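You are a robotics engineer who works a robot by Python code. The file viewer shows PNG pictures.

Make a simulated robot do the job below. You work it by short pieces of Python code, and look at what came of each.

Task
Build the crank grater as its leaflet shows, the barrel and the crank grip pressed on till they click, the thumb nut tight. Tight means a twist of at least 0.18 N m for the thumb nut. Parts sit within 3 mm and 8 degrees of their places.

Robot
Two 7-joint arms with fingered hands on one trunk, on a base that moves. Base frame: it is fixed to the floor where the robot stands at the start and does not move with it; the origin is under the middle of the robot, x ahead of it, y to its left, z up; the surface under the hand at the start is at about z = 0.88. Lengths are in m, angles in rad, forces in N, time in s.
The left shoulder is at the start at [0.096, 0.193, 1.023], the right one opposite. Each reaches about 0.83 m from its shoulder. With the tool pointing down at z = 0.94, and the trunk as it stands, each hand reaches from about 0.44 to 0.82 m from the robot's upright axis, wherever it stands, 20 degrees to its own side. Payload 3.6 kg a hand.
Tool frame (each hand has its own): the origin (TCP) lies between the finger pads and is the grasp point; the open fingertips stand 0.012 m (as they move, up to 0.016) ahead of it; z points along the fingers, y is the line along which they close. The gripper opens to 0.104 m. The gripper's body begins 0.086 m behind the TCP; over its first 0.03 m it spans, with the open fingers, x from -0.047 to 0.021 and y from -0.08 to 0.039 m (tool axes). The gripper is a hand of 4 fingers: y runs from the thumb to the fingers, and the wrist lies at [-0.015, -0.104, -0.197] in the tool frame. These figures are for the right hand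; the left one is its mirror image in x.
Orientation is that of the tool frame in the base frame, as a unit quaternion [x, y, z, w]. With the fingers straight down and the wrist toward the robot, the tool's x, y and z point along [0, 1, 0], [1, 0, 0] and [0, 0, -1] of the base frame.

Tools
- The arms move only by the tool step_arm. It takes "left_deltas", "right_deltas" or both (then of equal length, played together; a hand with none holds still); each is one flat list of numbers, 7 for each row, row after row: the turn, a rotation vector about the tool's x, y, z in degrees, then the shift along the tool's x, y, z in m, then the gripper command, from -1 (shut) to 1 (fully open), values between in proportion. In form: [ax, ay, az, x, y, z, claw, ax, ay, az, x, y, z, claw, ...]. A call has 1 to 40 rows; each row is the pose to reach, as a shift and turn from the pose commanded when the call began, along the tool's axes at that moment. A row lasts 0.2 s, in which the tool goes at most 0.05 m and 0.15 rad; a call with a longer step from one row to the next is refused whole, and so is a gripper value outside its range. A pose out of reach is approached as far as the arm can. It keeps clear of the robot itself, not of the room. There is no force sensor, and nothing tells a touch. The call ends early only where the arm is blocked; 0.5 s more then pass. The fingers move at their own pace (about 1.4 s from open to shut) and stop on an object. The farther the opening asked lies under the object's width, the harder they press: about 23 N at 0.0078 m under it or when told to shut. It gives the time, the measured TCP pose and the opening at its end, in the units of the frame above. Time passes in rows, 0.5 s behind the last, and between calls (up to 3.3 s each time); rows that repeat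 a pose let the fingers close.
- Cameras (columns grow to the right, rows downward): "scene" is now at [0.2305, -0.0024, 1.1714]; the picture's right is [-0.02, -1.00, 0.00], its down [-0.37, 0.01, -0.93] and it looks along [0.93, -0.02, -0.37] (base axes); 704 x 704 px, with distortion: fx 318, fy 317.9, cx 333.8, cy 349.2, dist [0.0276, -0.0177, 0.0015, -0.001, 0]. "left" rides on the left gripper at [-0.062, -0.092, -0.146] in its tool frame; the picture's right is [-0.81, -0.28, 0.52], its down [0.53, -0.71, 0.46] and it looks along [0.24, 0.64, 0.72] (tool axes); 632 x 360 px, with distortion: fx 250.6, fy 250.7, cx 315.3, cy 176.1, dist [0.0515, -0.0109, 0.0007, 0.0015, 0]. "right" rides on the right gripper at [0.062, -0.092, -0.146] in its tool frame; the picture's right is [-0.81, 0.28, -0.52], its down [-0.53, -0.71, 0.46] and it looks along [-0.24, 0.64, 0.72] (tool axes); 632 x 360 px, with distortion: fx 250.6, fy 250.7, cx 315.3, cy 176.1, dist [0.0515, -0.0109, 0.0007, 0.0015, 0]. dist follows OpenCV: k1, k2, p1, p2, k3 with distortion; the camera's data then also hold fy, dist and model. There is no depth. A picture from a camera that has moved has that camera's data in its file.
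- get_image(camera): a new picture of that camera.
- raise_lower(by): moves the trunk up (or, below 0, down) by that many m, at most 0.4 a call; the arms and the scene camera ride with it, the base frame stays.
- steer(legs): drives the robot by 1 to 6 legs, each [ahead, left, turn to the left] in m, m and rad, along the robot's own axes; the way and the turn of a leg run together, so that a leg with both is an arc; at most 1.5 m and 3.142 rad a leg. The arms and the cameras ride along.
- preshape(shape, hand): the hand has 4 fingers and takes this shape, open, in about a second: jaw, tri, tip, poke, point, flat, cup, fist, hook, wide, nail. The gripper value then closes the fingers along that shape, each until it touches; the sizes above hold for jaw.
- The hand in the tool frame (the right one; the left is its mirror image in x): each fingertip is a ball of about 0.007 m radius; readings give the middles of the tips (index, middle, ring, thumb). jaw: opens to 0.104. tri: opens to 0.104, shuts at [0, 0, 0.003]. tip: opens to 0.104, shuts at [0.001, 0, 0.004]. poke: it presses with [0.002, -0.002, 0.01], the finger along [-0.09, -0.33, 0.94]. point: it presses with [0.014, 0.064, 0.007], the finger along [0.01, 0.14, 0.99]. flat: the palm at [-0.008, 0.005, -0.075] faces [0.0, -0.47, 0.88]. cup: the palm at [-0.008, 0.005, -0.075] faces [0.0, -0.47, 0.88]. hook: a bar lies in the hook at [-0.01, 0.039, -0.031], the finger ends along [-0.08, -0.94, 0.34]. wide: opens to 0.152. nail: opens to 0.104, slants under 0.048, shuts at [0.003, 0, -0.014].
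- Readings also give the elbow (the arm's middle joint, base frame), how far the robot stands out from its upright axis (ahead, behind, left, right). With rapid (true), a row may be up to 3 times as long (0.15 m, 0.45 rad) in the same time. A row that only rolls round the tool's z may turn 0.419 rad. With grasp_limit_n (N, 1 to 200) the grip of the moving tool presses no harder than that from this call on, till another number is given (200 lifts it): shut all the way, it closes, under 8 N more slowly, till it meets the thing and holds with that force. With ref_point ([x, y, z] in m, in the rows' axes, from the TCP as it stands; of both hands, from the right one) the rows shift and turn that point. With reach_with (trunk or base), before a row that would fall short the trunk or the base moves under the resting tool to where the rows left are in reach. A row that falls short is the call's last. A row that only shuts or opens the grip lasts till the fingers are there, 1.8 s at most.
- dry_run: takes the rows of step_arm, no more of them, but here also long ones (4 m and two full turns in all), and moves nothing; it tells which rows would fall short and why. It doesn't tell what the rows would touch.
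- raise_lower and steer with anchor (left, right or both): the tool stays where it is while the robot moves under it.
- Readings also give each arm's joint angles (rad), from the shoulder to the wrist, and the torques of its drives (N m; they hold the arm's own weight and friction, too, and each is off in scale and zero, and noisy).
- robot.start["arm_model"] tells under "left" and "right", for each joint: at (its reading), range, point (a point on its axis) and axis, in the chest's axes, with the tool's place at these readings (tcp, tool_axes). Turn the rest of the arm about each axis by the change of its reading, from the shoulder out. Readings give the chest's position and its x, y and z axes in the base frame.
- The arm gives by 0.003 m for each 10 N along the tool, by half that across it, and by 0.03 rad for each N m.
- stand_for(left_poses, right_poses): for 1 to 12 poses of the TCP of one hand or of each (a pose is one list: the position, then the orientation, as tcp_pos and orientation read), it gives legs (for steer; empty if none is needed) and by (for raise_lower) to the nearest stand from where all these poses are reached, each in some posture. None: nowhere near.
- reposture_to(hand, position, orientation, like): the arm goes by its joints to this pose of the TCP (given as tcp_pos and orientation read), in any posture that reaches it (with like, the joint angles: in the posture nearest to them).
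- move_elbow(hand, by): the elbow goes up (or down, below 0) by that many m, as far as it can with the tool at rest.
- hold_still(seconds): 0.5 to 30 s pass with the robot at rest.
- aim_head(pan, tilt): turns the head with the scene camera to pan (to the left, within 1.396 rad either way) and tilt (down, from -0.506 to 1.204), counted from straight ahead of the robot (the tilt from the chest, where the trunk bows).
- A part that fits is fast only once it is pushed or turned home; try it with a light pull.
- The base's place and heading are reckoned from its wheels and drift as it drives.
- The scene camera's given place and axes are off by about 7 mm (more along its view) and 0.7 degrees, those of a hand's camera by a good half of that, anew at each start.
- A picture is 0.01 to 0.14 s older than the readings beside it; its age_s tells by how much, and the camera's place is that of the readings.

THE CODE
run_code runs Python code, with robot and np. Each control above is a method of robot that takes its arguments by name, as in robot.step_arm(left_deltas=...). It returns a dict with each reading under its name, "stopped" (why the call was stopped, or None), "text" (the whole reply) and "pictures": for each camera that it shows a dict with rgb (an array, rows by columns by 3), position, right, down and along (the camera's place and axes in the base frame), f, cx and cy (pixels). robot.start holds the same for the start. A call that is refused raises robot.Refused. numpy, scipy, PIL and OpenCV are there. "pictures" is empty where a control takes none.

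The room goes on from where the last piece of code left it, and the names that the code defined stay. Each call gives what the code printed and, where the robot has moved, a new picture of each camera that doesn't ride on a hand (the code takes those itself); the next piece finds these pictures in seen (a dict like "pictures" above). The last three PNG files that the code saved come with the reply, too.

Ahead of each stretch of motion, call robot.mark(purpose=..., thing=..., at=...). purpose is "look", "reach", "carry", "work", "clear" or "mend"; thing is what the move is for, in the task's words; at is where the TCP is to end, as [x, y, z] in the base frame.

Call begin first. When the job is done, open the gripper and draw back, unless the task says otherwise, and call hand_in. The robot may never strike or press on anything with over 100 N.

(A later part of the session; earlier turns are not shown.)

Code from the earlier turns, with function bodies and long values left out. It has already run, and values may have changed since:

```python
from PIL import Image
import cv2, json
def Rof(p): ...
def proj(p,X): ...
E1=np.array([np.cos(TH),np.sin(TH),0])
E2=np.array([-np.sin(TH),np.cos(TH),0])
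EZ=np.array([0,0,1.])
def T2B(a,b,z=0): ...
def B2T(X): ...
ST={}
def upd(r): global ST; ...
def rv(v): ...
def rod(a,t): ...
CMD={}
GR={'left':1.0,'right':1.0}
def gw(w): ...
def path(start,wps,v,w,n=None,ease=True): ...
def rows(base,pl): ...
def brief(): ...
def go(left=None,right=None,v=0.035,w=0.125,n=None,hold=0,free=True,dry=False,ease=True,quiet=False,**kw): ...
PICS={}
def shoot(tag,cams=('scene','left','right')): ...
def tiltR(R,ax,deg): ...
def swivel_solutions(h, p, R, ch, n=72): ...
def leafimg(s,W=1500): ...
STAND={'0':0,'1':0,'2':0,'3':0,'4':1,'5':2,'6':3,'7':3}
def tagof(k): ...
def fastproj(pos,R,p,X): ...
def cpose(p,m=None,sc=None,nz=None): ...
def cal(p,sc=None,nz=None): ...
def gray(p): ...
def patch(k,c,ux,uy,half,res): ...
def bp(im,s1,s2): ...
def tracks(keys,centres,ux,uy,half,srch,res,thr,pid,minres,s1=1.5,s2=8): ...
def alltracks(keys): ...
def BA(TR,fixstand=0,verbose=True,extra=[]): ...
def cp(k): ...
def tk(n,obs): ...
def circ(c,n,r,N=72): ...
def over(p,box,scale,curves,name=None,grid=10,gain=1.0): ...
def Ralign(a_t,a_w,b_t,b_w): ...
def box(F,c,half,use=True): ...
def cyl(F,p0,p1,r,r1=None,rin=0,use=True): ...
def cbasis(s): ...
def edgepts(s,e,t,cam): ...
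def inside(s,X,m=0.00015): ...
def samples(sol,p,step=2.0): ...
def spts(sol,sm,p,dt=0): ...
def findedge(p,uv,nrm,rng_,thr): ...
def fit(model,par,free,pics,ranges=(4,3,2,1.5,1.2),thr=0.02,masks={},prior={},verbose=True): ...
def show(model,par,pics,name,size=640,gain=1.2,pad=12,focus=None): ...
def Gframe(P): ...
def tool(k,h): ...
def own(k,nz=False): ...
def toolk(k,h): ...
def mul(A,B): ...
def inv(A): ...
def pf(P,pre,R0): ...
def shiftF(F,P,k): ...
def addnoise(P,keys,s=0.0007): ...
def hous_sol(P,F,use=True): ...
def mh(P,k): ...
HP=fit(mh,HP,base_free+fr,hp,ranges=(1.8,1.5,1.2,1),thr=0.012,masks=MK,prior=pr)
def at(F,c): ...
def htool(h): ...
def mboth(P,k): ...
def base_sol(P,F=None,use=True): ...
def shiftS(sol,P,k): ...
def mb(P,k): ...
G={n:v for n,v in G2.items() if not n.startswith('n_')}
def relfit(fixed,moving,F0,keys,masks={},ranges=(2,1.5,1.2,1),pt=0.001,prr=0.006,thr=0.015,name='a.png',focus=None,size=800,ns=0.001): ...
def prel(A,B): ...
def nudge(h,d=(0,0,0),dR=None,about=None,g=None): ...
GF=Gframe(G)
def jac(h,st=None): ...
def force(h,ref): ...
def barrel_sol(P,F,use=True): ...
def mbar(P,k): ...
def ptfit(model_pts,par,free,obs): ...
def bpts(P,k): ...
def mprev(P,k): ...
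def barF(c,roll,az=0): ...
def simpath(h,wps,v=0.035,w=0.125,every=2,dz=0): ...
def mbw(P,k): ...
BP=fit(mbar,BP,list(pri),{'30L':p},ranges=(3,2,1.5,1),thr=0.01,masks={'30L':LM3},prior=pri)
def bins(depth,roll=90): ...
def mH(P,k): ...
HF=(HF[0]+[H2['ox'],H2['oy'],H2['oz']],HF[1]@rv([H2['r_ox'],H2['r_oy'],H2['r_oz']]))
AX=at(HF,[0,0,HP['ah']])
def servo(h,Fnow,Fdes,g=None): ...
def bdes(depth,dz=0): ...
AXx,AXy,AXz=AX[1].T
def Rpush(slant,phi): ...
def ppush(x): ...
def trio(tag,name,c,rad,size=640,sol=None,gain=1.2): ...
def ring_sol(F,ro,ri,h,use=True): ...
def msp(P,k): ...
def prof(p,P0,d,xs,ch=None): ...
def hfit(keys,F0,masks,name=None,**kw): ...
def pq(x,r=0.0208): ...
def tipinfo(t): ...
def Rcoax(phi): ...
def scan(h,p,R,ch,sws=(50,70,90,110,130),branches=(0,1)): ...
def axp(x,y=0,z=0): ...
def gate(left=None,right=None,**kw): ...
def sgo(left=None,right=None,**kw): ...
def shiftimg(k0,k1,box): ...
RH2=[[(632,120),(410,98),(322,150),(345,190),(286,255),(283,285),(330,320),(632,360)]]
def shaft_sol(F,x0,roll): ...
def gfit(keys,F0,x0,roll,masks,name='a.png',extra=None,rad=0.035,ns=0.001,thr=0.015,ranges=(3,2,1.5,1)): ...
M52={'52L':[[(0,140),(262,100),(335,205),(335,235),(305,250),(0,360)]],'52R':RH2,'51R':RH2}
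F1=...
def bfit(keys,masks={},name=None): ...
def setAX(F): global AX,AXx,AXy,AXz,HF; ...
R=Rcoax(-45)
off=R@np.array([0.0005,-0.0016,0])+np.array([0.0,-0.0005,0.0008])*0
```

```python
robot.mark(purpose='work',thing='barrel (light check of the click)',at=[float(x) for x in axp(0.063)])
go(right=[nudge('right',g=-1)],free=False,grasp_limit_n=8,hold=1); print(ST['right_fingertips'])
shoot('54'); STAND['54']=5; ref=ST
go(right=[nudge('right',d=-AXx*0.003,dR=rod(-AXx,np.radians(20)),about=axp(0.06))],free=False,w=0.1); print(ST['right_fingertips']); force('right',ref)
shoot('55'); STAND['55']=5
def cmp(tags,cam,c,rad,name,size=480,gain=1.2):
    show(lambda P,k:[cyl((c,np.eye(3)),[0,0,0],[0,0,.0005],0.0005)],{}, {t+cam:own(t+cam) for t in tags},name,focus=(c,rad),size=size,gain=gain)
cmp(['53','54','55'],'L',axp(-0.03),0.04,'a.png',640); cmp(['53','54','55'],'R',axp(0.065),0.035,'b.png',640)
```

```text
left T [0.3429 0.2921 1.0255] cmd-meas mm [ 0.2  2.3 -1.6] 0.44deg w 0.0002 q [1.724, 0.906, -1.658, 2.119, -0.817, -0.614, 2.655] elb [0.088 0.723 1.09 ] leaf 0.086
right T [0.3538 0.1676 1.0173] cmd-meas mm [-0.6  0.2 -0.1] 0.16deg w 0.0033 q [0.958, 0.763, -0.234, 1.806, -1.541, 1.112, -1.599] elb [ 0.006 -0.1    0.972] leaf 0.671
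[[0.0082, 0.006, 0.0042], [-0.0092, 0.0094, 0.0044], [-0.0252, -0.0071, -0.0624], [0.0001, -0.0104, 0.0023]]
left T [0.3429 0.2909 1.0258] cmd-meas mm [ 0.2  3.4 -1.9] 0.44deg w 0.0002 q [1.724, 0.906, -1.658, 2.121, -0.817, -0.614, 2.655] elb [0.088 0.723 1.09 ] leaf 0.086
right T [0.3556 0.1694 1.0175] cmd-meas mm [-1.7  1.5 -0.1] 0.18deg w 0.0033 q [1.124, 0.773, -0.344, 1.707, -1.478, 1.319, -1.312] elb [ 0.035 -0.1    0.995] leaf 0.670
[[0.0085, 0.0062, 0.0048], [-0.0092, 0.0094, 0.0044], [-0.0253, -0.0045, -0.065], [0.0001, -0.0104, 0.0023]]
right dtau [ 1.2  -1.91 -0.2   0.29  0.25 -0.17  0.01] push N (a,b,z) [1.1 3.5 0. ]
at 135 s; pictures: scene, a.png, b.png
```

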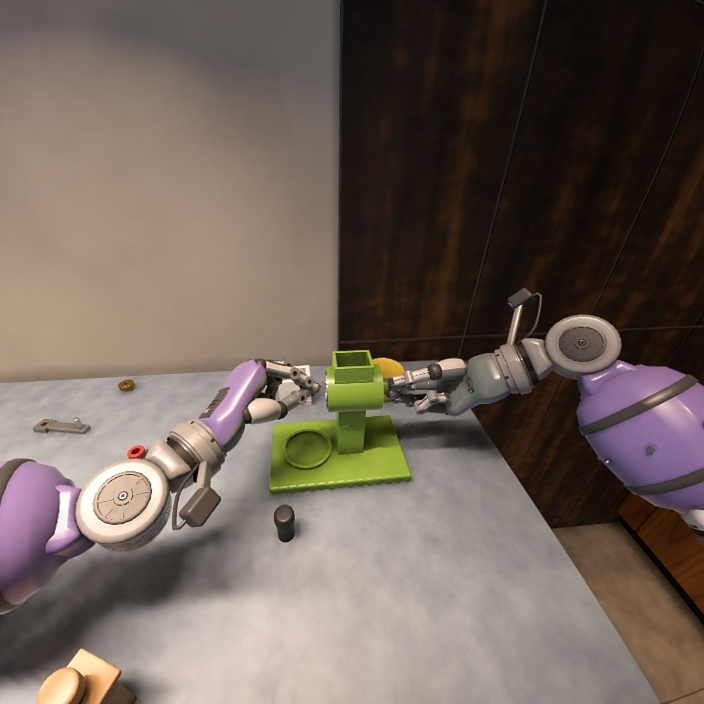

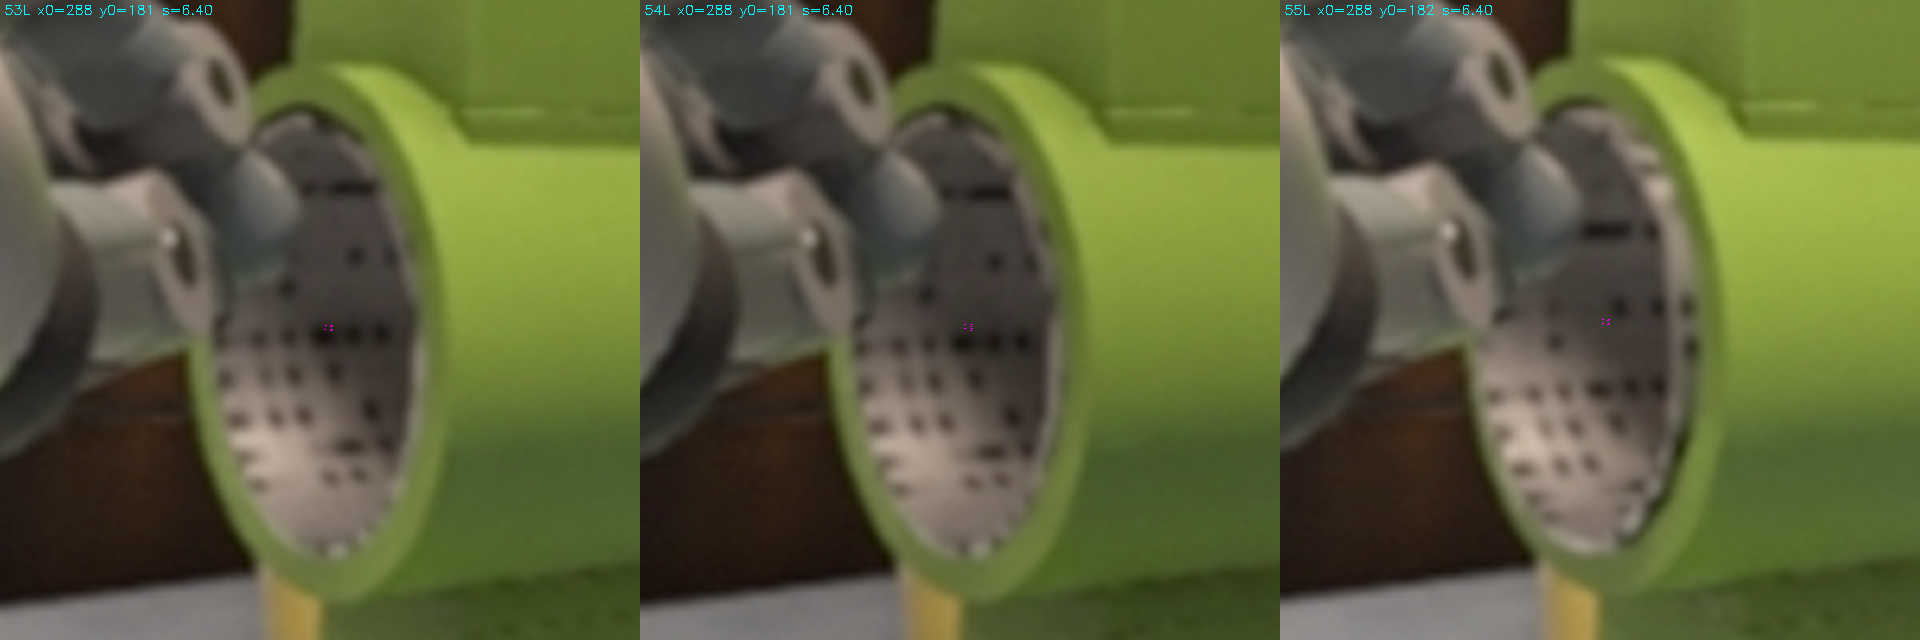

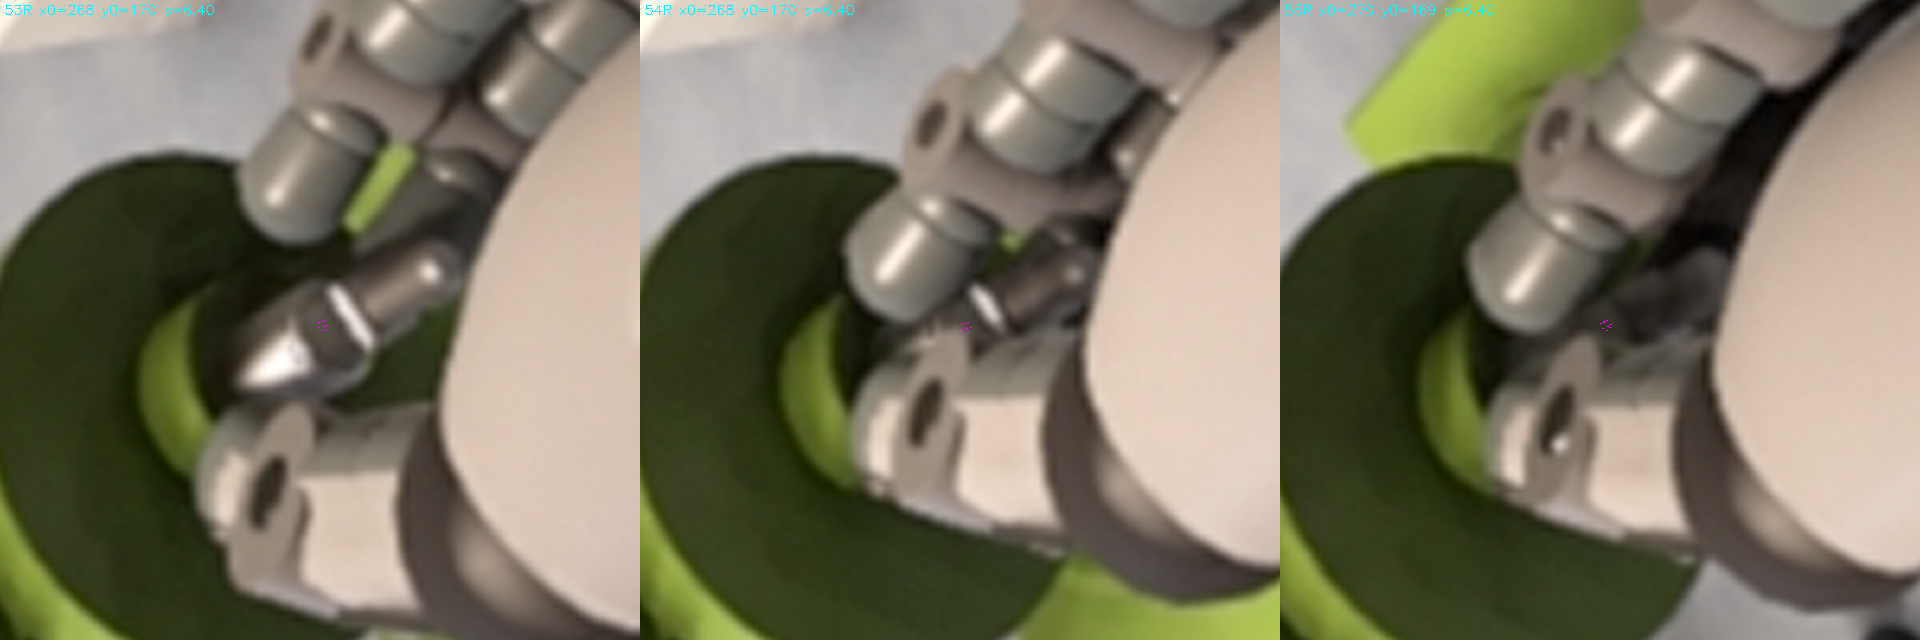

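```python
for t in range(33,56):
    s=PICS[str(t)+'S']['st']; print(t,s.get('time'),'L',B2T(np.array(s['left_tcp_pos'])),s['left_grip_width'],s['left_shape'],'R',B2T(np.array(s['right_tcp_pos'])),s['right_grip_width'])
cmp([str(t) for t in range(42,51)],'L',axp(-0.02),0.06,'a.png',600)
cmp([str(t) for t in range(42,51)],'S',axp(0.01),0.09,'b.png',600)
```

```text
33 92.1 L [0.3525 0.3029 1.0199] 0.0434 tri R [0.3567 0.1268 1.1027] 0.102
34 93.6 L [0.3541 0.2831 1.0188] 0.0427 tri R [0.3568 0.1269 1.1026] 0.102
35 97.3 L [0.3578 0.3301 1.0169] 0.0604 tri R [0.3566 0.1269 1.1027] 0.102
36 98.6 L [0.3561 0.3206 1.0144] 0.0325 tri R [0.3567 0.1268 1.1027] 0.102
37 100.2 L [0.3563 0.3033 1.0158] 0.0304 tri R [0.3566 0.1269 1.1027] 0.102
38 102.2 L [0.3558 0.2925 1.0149] 0.0308 tri R [0.3574 0.2213 1.0179] 0.0891
39 104.1 L [0.3558 0.2924 1.0149] 0.0345 tri R [0.3572 0.2212 1.0178] 0.0565
40 105.3 L [0.3563 0.2842 1.0155] 0.0312 tri R [0.3577 0.221  1.0178] 0.0523
41 106.2 L [0.3556 0.2807 1.0163] 0.0335 tri R [0.3576 0.2212 1.0179] 0.0523
42 107.8 L [0.357  0.274  1.0144] 0.0269 tri R [0.3576 0.221  1.0178] 0.0521
43 110.3 L [0.342  0.2854 1.0262] 0.0002 tri R [0.3576 0.2211 1.0179] 0.0521
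44 111.3 L [0.3422 0.2813 1.0262] 0.0002 tri R [0.3576 0.2212 1.0179] 0.0521
45 111.9 L [0.3414 0.2783 1.0271] 0.0002 tri R [0.3577 0.2211 1.0178] 0.0521
46 113.0 L [0.3427 0.2727 1.0256] 0.0002 tri R [0.3571 0.2199 1.0186] 0.052
47 113.7 L [0.3433 0.27   1.0234] 0.0002 tri R [0.3573 0.2197 1.0188] 0.052
48 114.9 L [0.3451 0.2662 1.0229] 0.0002 tri R [0.358  0.2217 1.0195] 0.0523
49 116.8 L [0.3391 0.2808 1.0277] 0.0002 tri R [0.3573 0.2208 1.0181] 0.0509
50 118.3 L [0.3419 0.2936 1.0264] 0.0002 tri R [0.3575 0.2201 1.0159] 0.0512
51 125.2 L [0.3429 0.2922 1.0255] 0.0002 tri R [0.3525 0.0949 1.0346] 0.04
52 128.4 L [0.3429 0.292  1.0255] 0.0002 tri R [0.3563 0.1077 1.015 ] 0.059
53 131.3 L [0.3429 0.2921 1.0255] 0.0002 tri R [0.3535 0.1677 1.017 ] 0.0271
54 133.2 L [0.3429 0.2921 1.0255] 0.0002 tri R [0.3538 0.1676 1.0173] 0.0033
55 134.8 L [0.3429 0.2909 1.0258] 0.0002 tri R [0.3556 0.1694 1.0175] 0.0033
at 135 s; pictures: a.png, b.png
```

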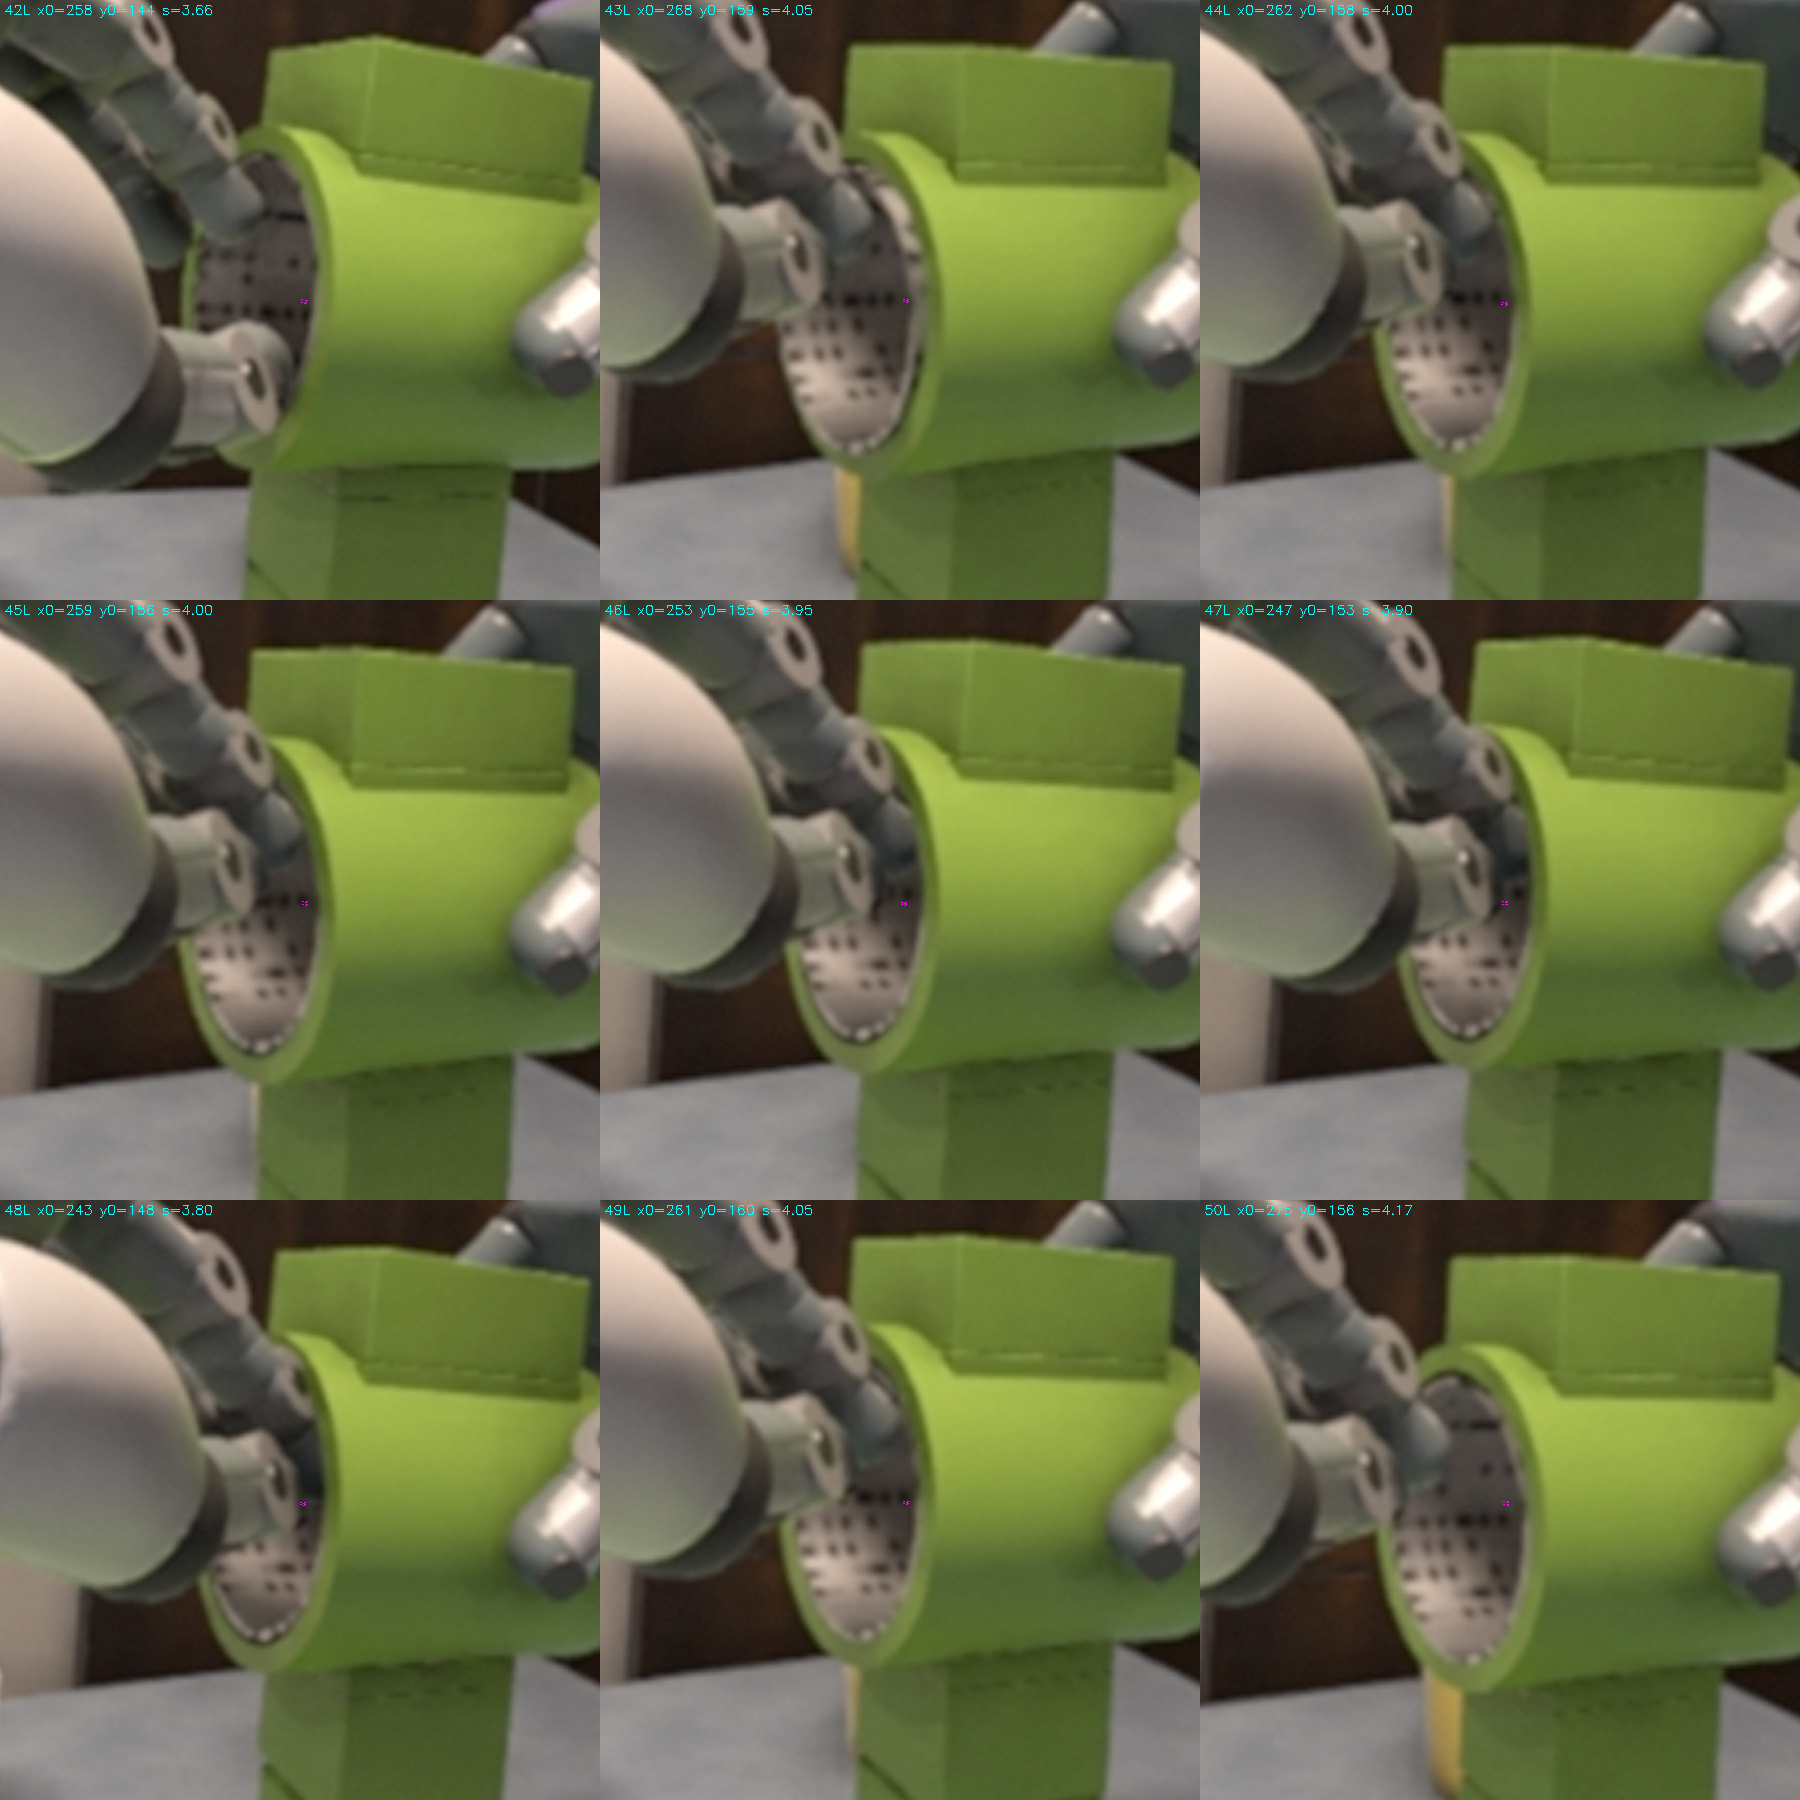

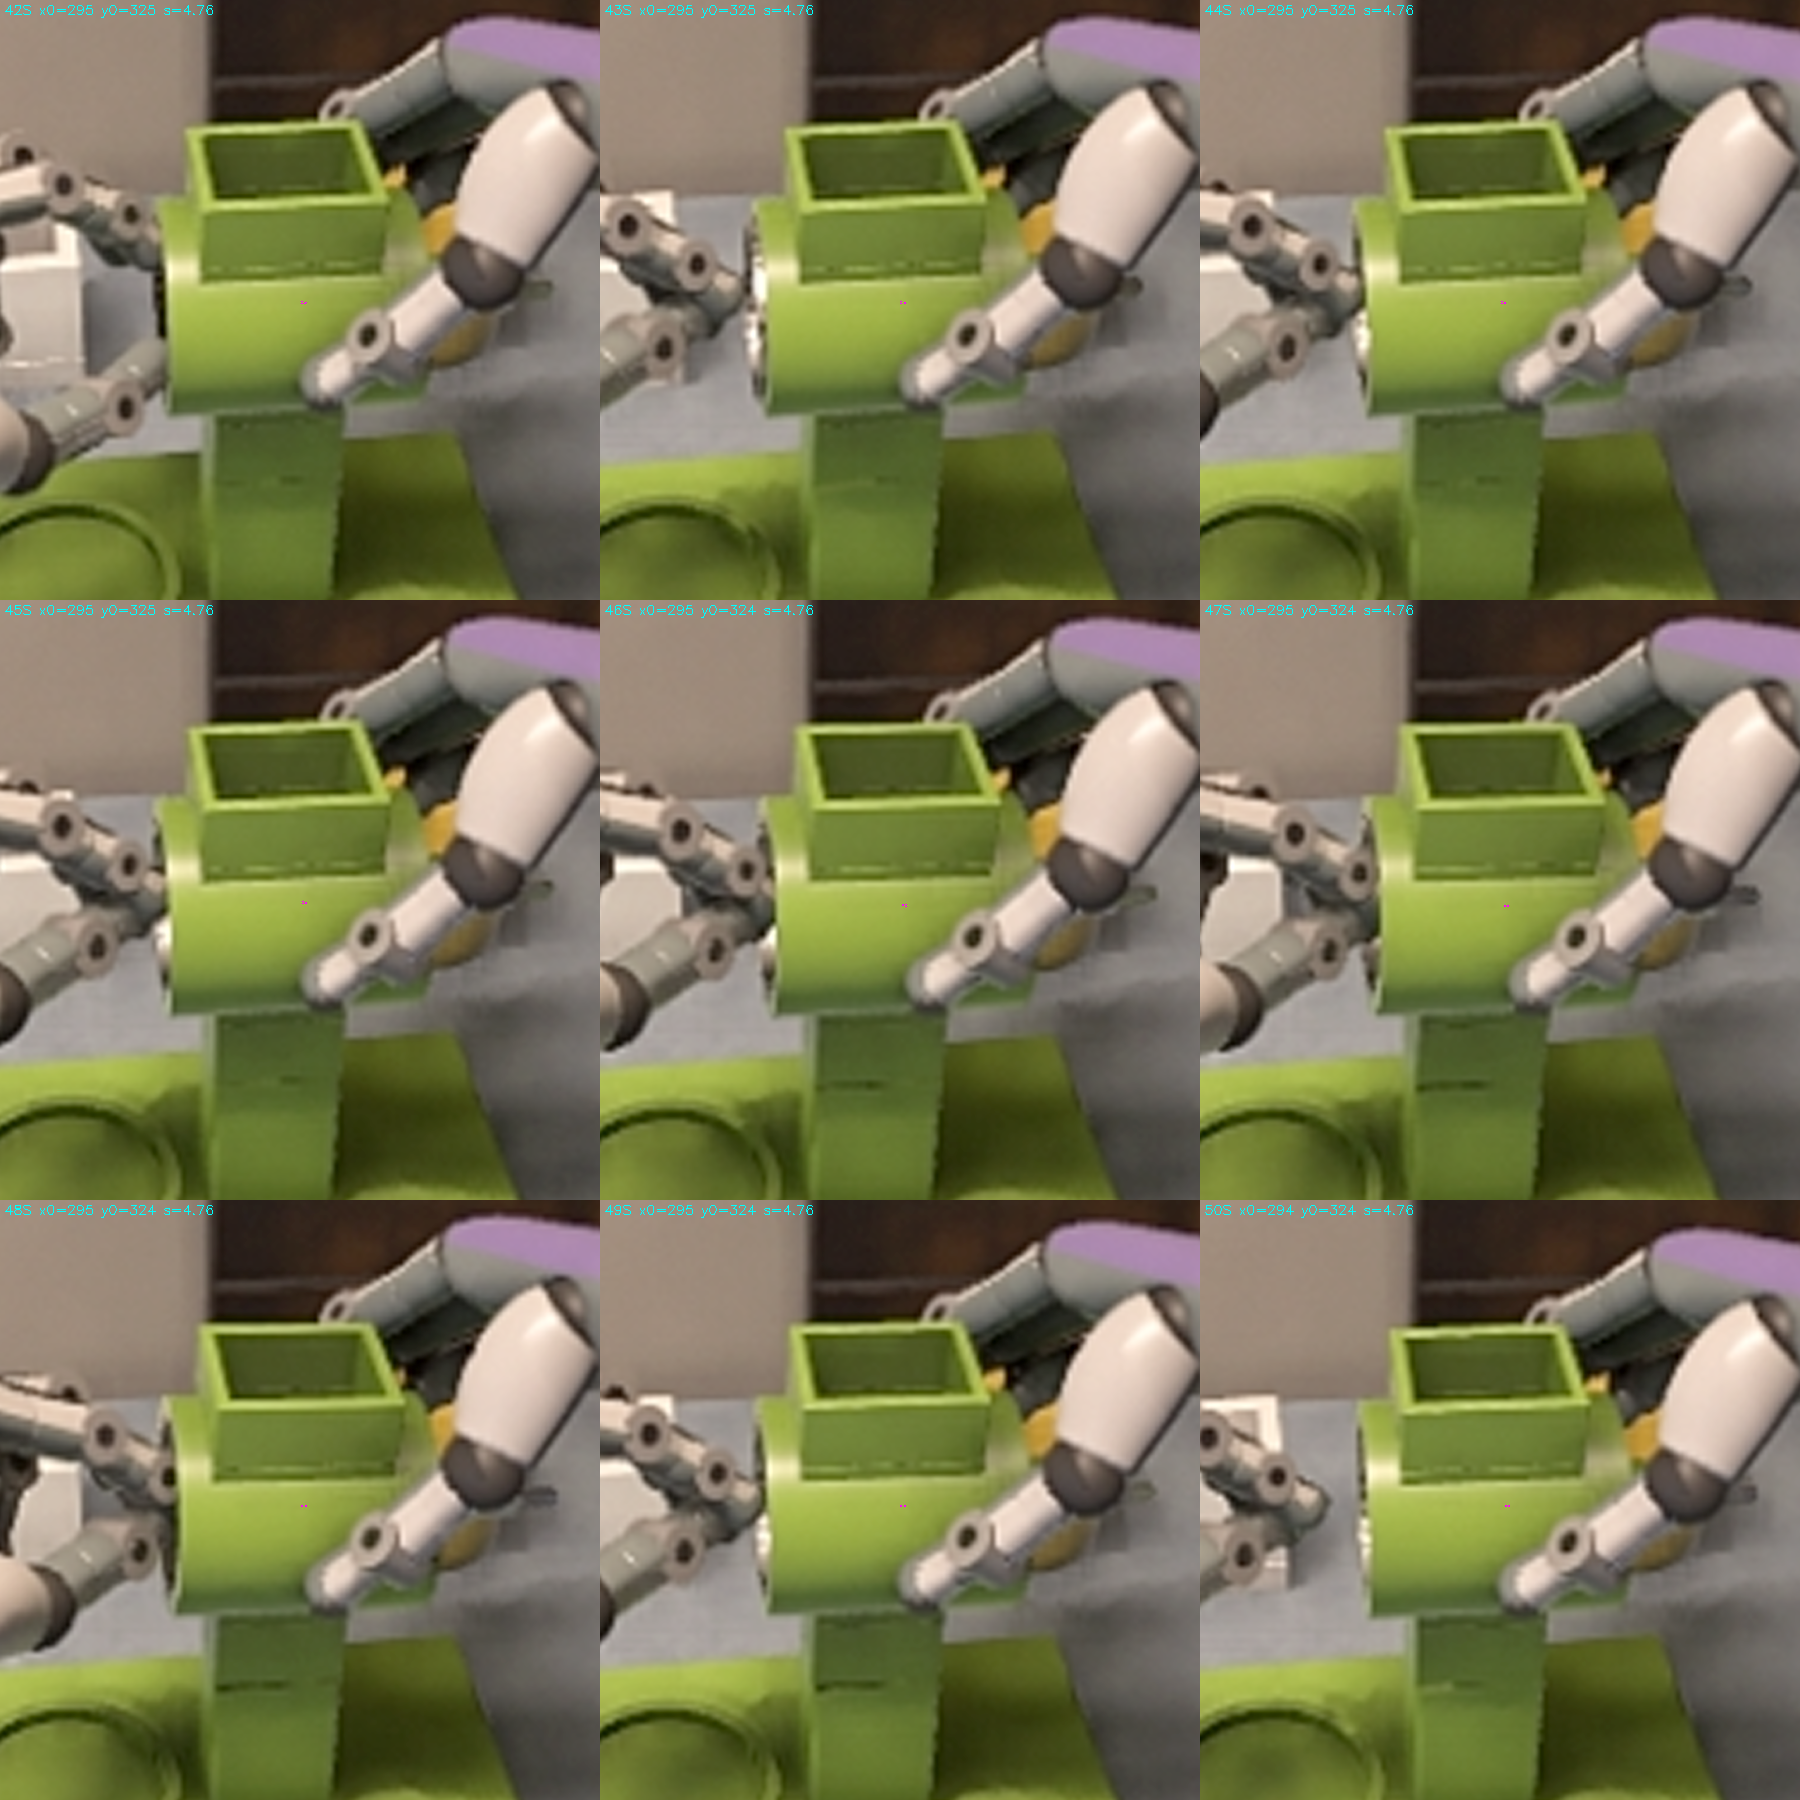

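```python
robot.mark(purpose='work',thing='barrel (light check of the click)',at=[float(x) for x in axp(0.067)])
p,R=CMD['right']
go(right=[(p,R,gw(0.018),0.004),(p+AXx*0.0095,R,gw(0.018),0.004)],free=False,n=4,quiet=True)
go(right=[nudge('right',g=-1)],free=False,grasp_limit_n=8,hold=1); print(ST['right_fingertips'])
shoot('56'); STAND['56']=5; ref=ST
go(right=[nudge('right',d=-AXx*0.004)],free=False,n=3); print(ST['right_fingertips']); force('right',ref)
shoot('57'); STAND['57']=5
cmp(['55','56','57'],'L',axp(-0.03),0.04,'a.png',640); cmp(['55','56','57'],'R',axp(0.065),0.035,'b.png',640)
```

```text
left T [0.3429 0.2912 1.0258] cmd-meas mm [ 0.1  3.1 -1.9] 0.44deg w 0.0002 q [1.724, 0.906, -1.658, 2.121, -0.817, -0.614, 2.655] elb [0.088 0.723 1.09 ] leaf 0.086
right T [0.3541 0.1611 1.0167] cmd-meas mm [-0.5  0.2  0.7] 0.10deg w 0.0006 q [1.119, 0.785, -0.332, 1.698, -1.459, 1.33, -1.333] elb [ 0.033 -0.103  0.996] leaf 0.677
[[0.0094, 0.0053, 0.0039], [-0.0082, 0.0088, 0.0051], [-0.0248, -0.0072, -0.0586], [0.0001, -0.0089, 0.0031]]
left T [0.3429 0.2911 1.0257] cmd-meas mm [ 0.1  3.2 -1.8] 0.44deg w 0.0002 q [1.724, 0.906, -1.658, 2.119, -0.817, -0.614, 2.655] elb [0.088 0.723 1.09 ] leaf 0.086
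right T [0.3543 0.1656 1.0172] cmd-meas mm [-0.5 -0.2  0.2] 0.10deg w 0.0011 q [1.122, 0.78, -0.339, 1.702, -1.468, 1.325, -1.325] elb [ 0.034 -0.102  0.996] leaf 0.674
[[0.0081, 0.0049, 0.0041], [-0.0079, 0.0091, 0.0041], [-0.0247, -0.0047, -0.0654], [0.0001, -0.0089, 0.0031]]
right dtau [ 0.18 -0.59 -0.23  0.18  0.06 -0.05  0.  ] push N (a,b,z) [ 0.4  1.3 -0.2]
at 138 s; pictures: scene, a.png, b.png
```

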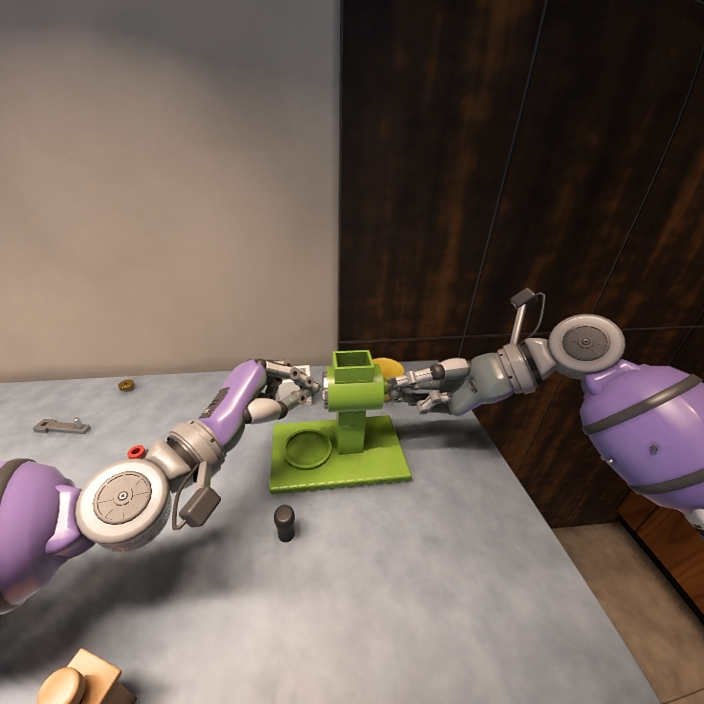

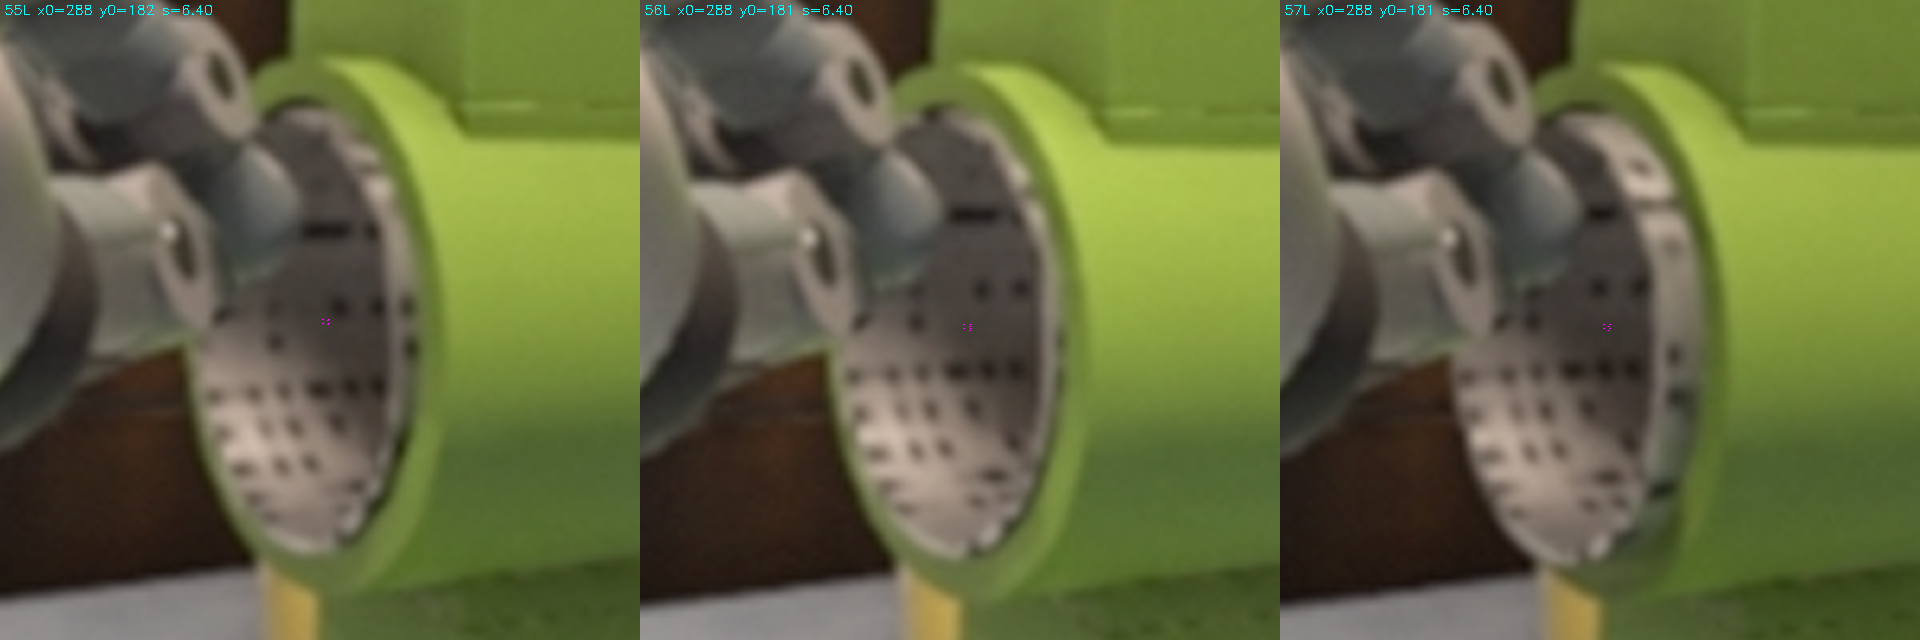

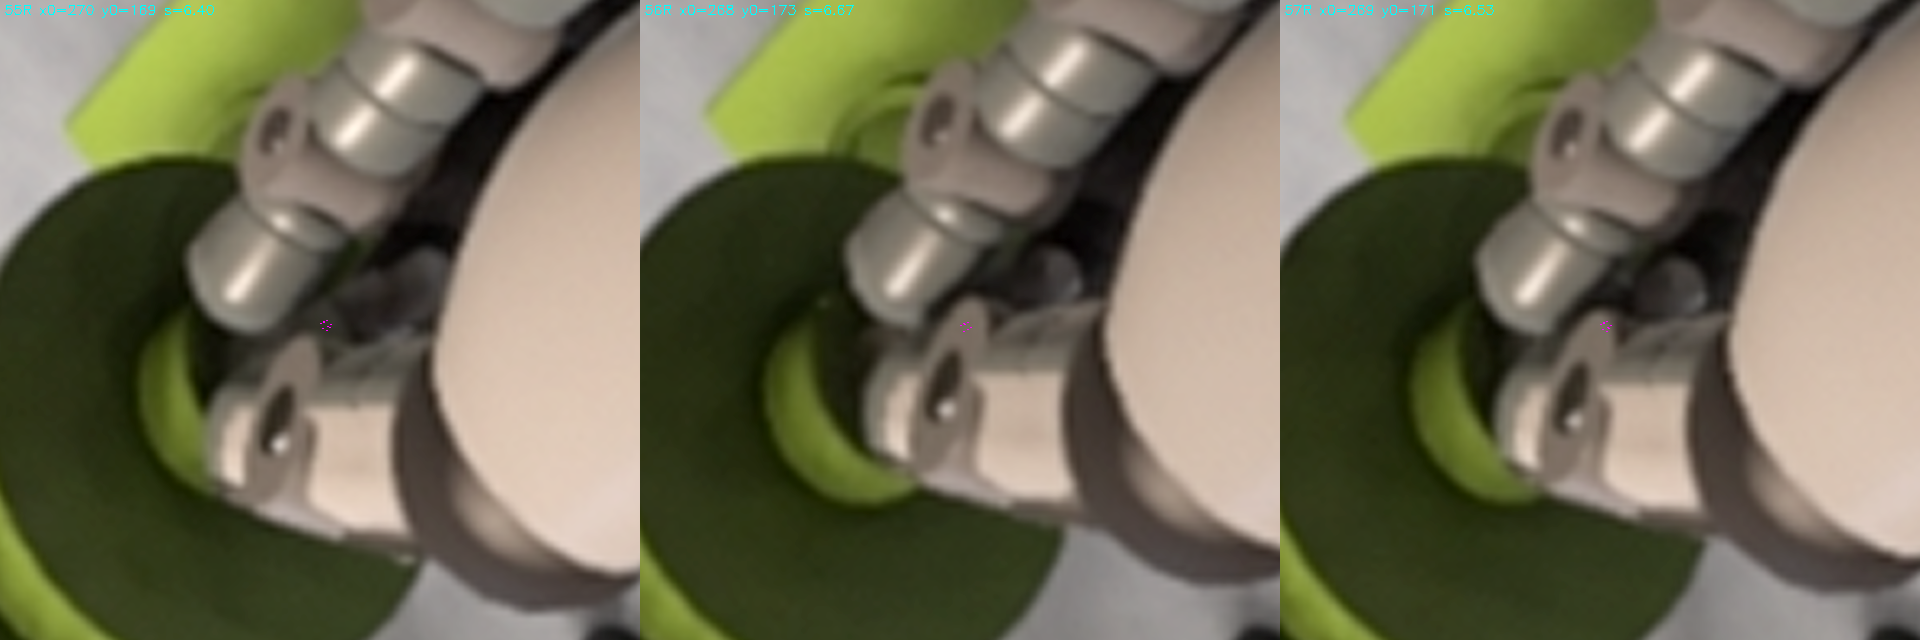

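```python
c=T2B(0.198,0.844,1.012); nrm=-(E1*0.263-EZ*0.152); nrm/=np.linalg.norm(nrm)
L=[]
for k in PICS:
    p=cp(k); d=p['position']-c; uv=proj(p,c)[0]; Hh,Ww=p['rgb'].shape[:2]
    if d@nrm>0 and -d@p['along']>0.05 and -100<uv[0]<Ww+100 and -100<uv[1]<Hh+100: L.append((round(p['f']/np.linalg.norm(d)*(d@nrm/np.linalg.norm(d))**.5),k,np.round(uv)))
L.sort(key=lambda x:-x[0]); print(L[:12])
def rect(k,name,ppm=3800):
    p=cp(k); o=T2B(0.274,1.066,1.143); u=-E2; v=T2B(0.122,0,0.88)-T2B(0.274,0,1.143); Lv=np.linalg.norm(v); v/=Lv
    xs,ys=np.meshgrid(np.arange(int(0.44*ppm))/ppm,np.arange(int(Lv*ppm))/ppm)
    X=o+xs[...,None]*u+ys[...,None]*v; uv=fastproj(p['position'],Rof(p),p,X.reshape(-1,3))[0].reshape(*xs.shape,2).astype(np.float32)
    im=cv2.remap(p['rgb'],uv[...,0],uv[...,1],cv2.INTER_LANCZOS4); Image.fromarray(im).save(name)
for i in range(3): rect(L[i][1],'l%d.png'%i)
```

```text
[(679, '16S', array([329., 318.])), (676, '13S', array([329., 318.])), (675, '12S', array([329., 319.])), (596, '5S', array([353., 425.])), (579, '10S', array([526., 483.])), (578, '6S', array([526., 483.])), (578, '7S', array([526., 483.])), (574, '4S', array([290., 410.])), (555, '1S', array([353., 299.])), (541, '16R', array([ 64., 105.])), (540, '12R', array([ 64., 105.])), (504, '0S', array([-35., 369.]))]
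at 138 s; pictures: l0.png, l1.png, l2.png
```

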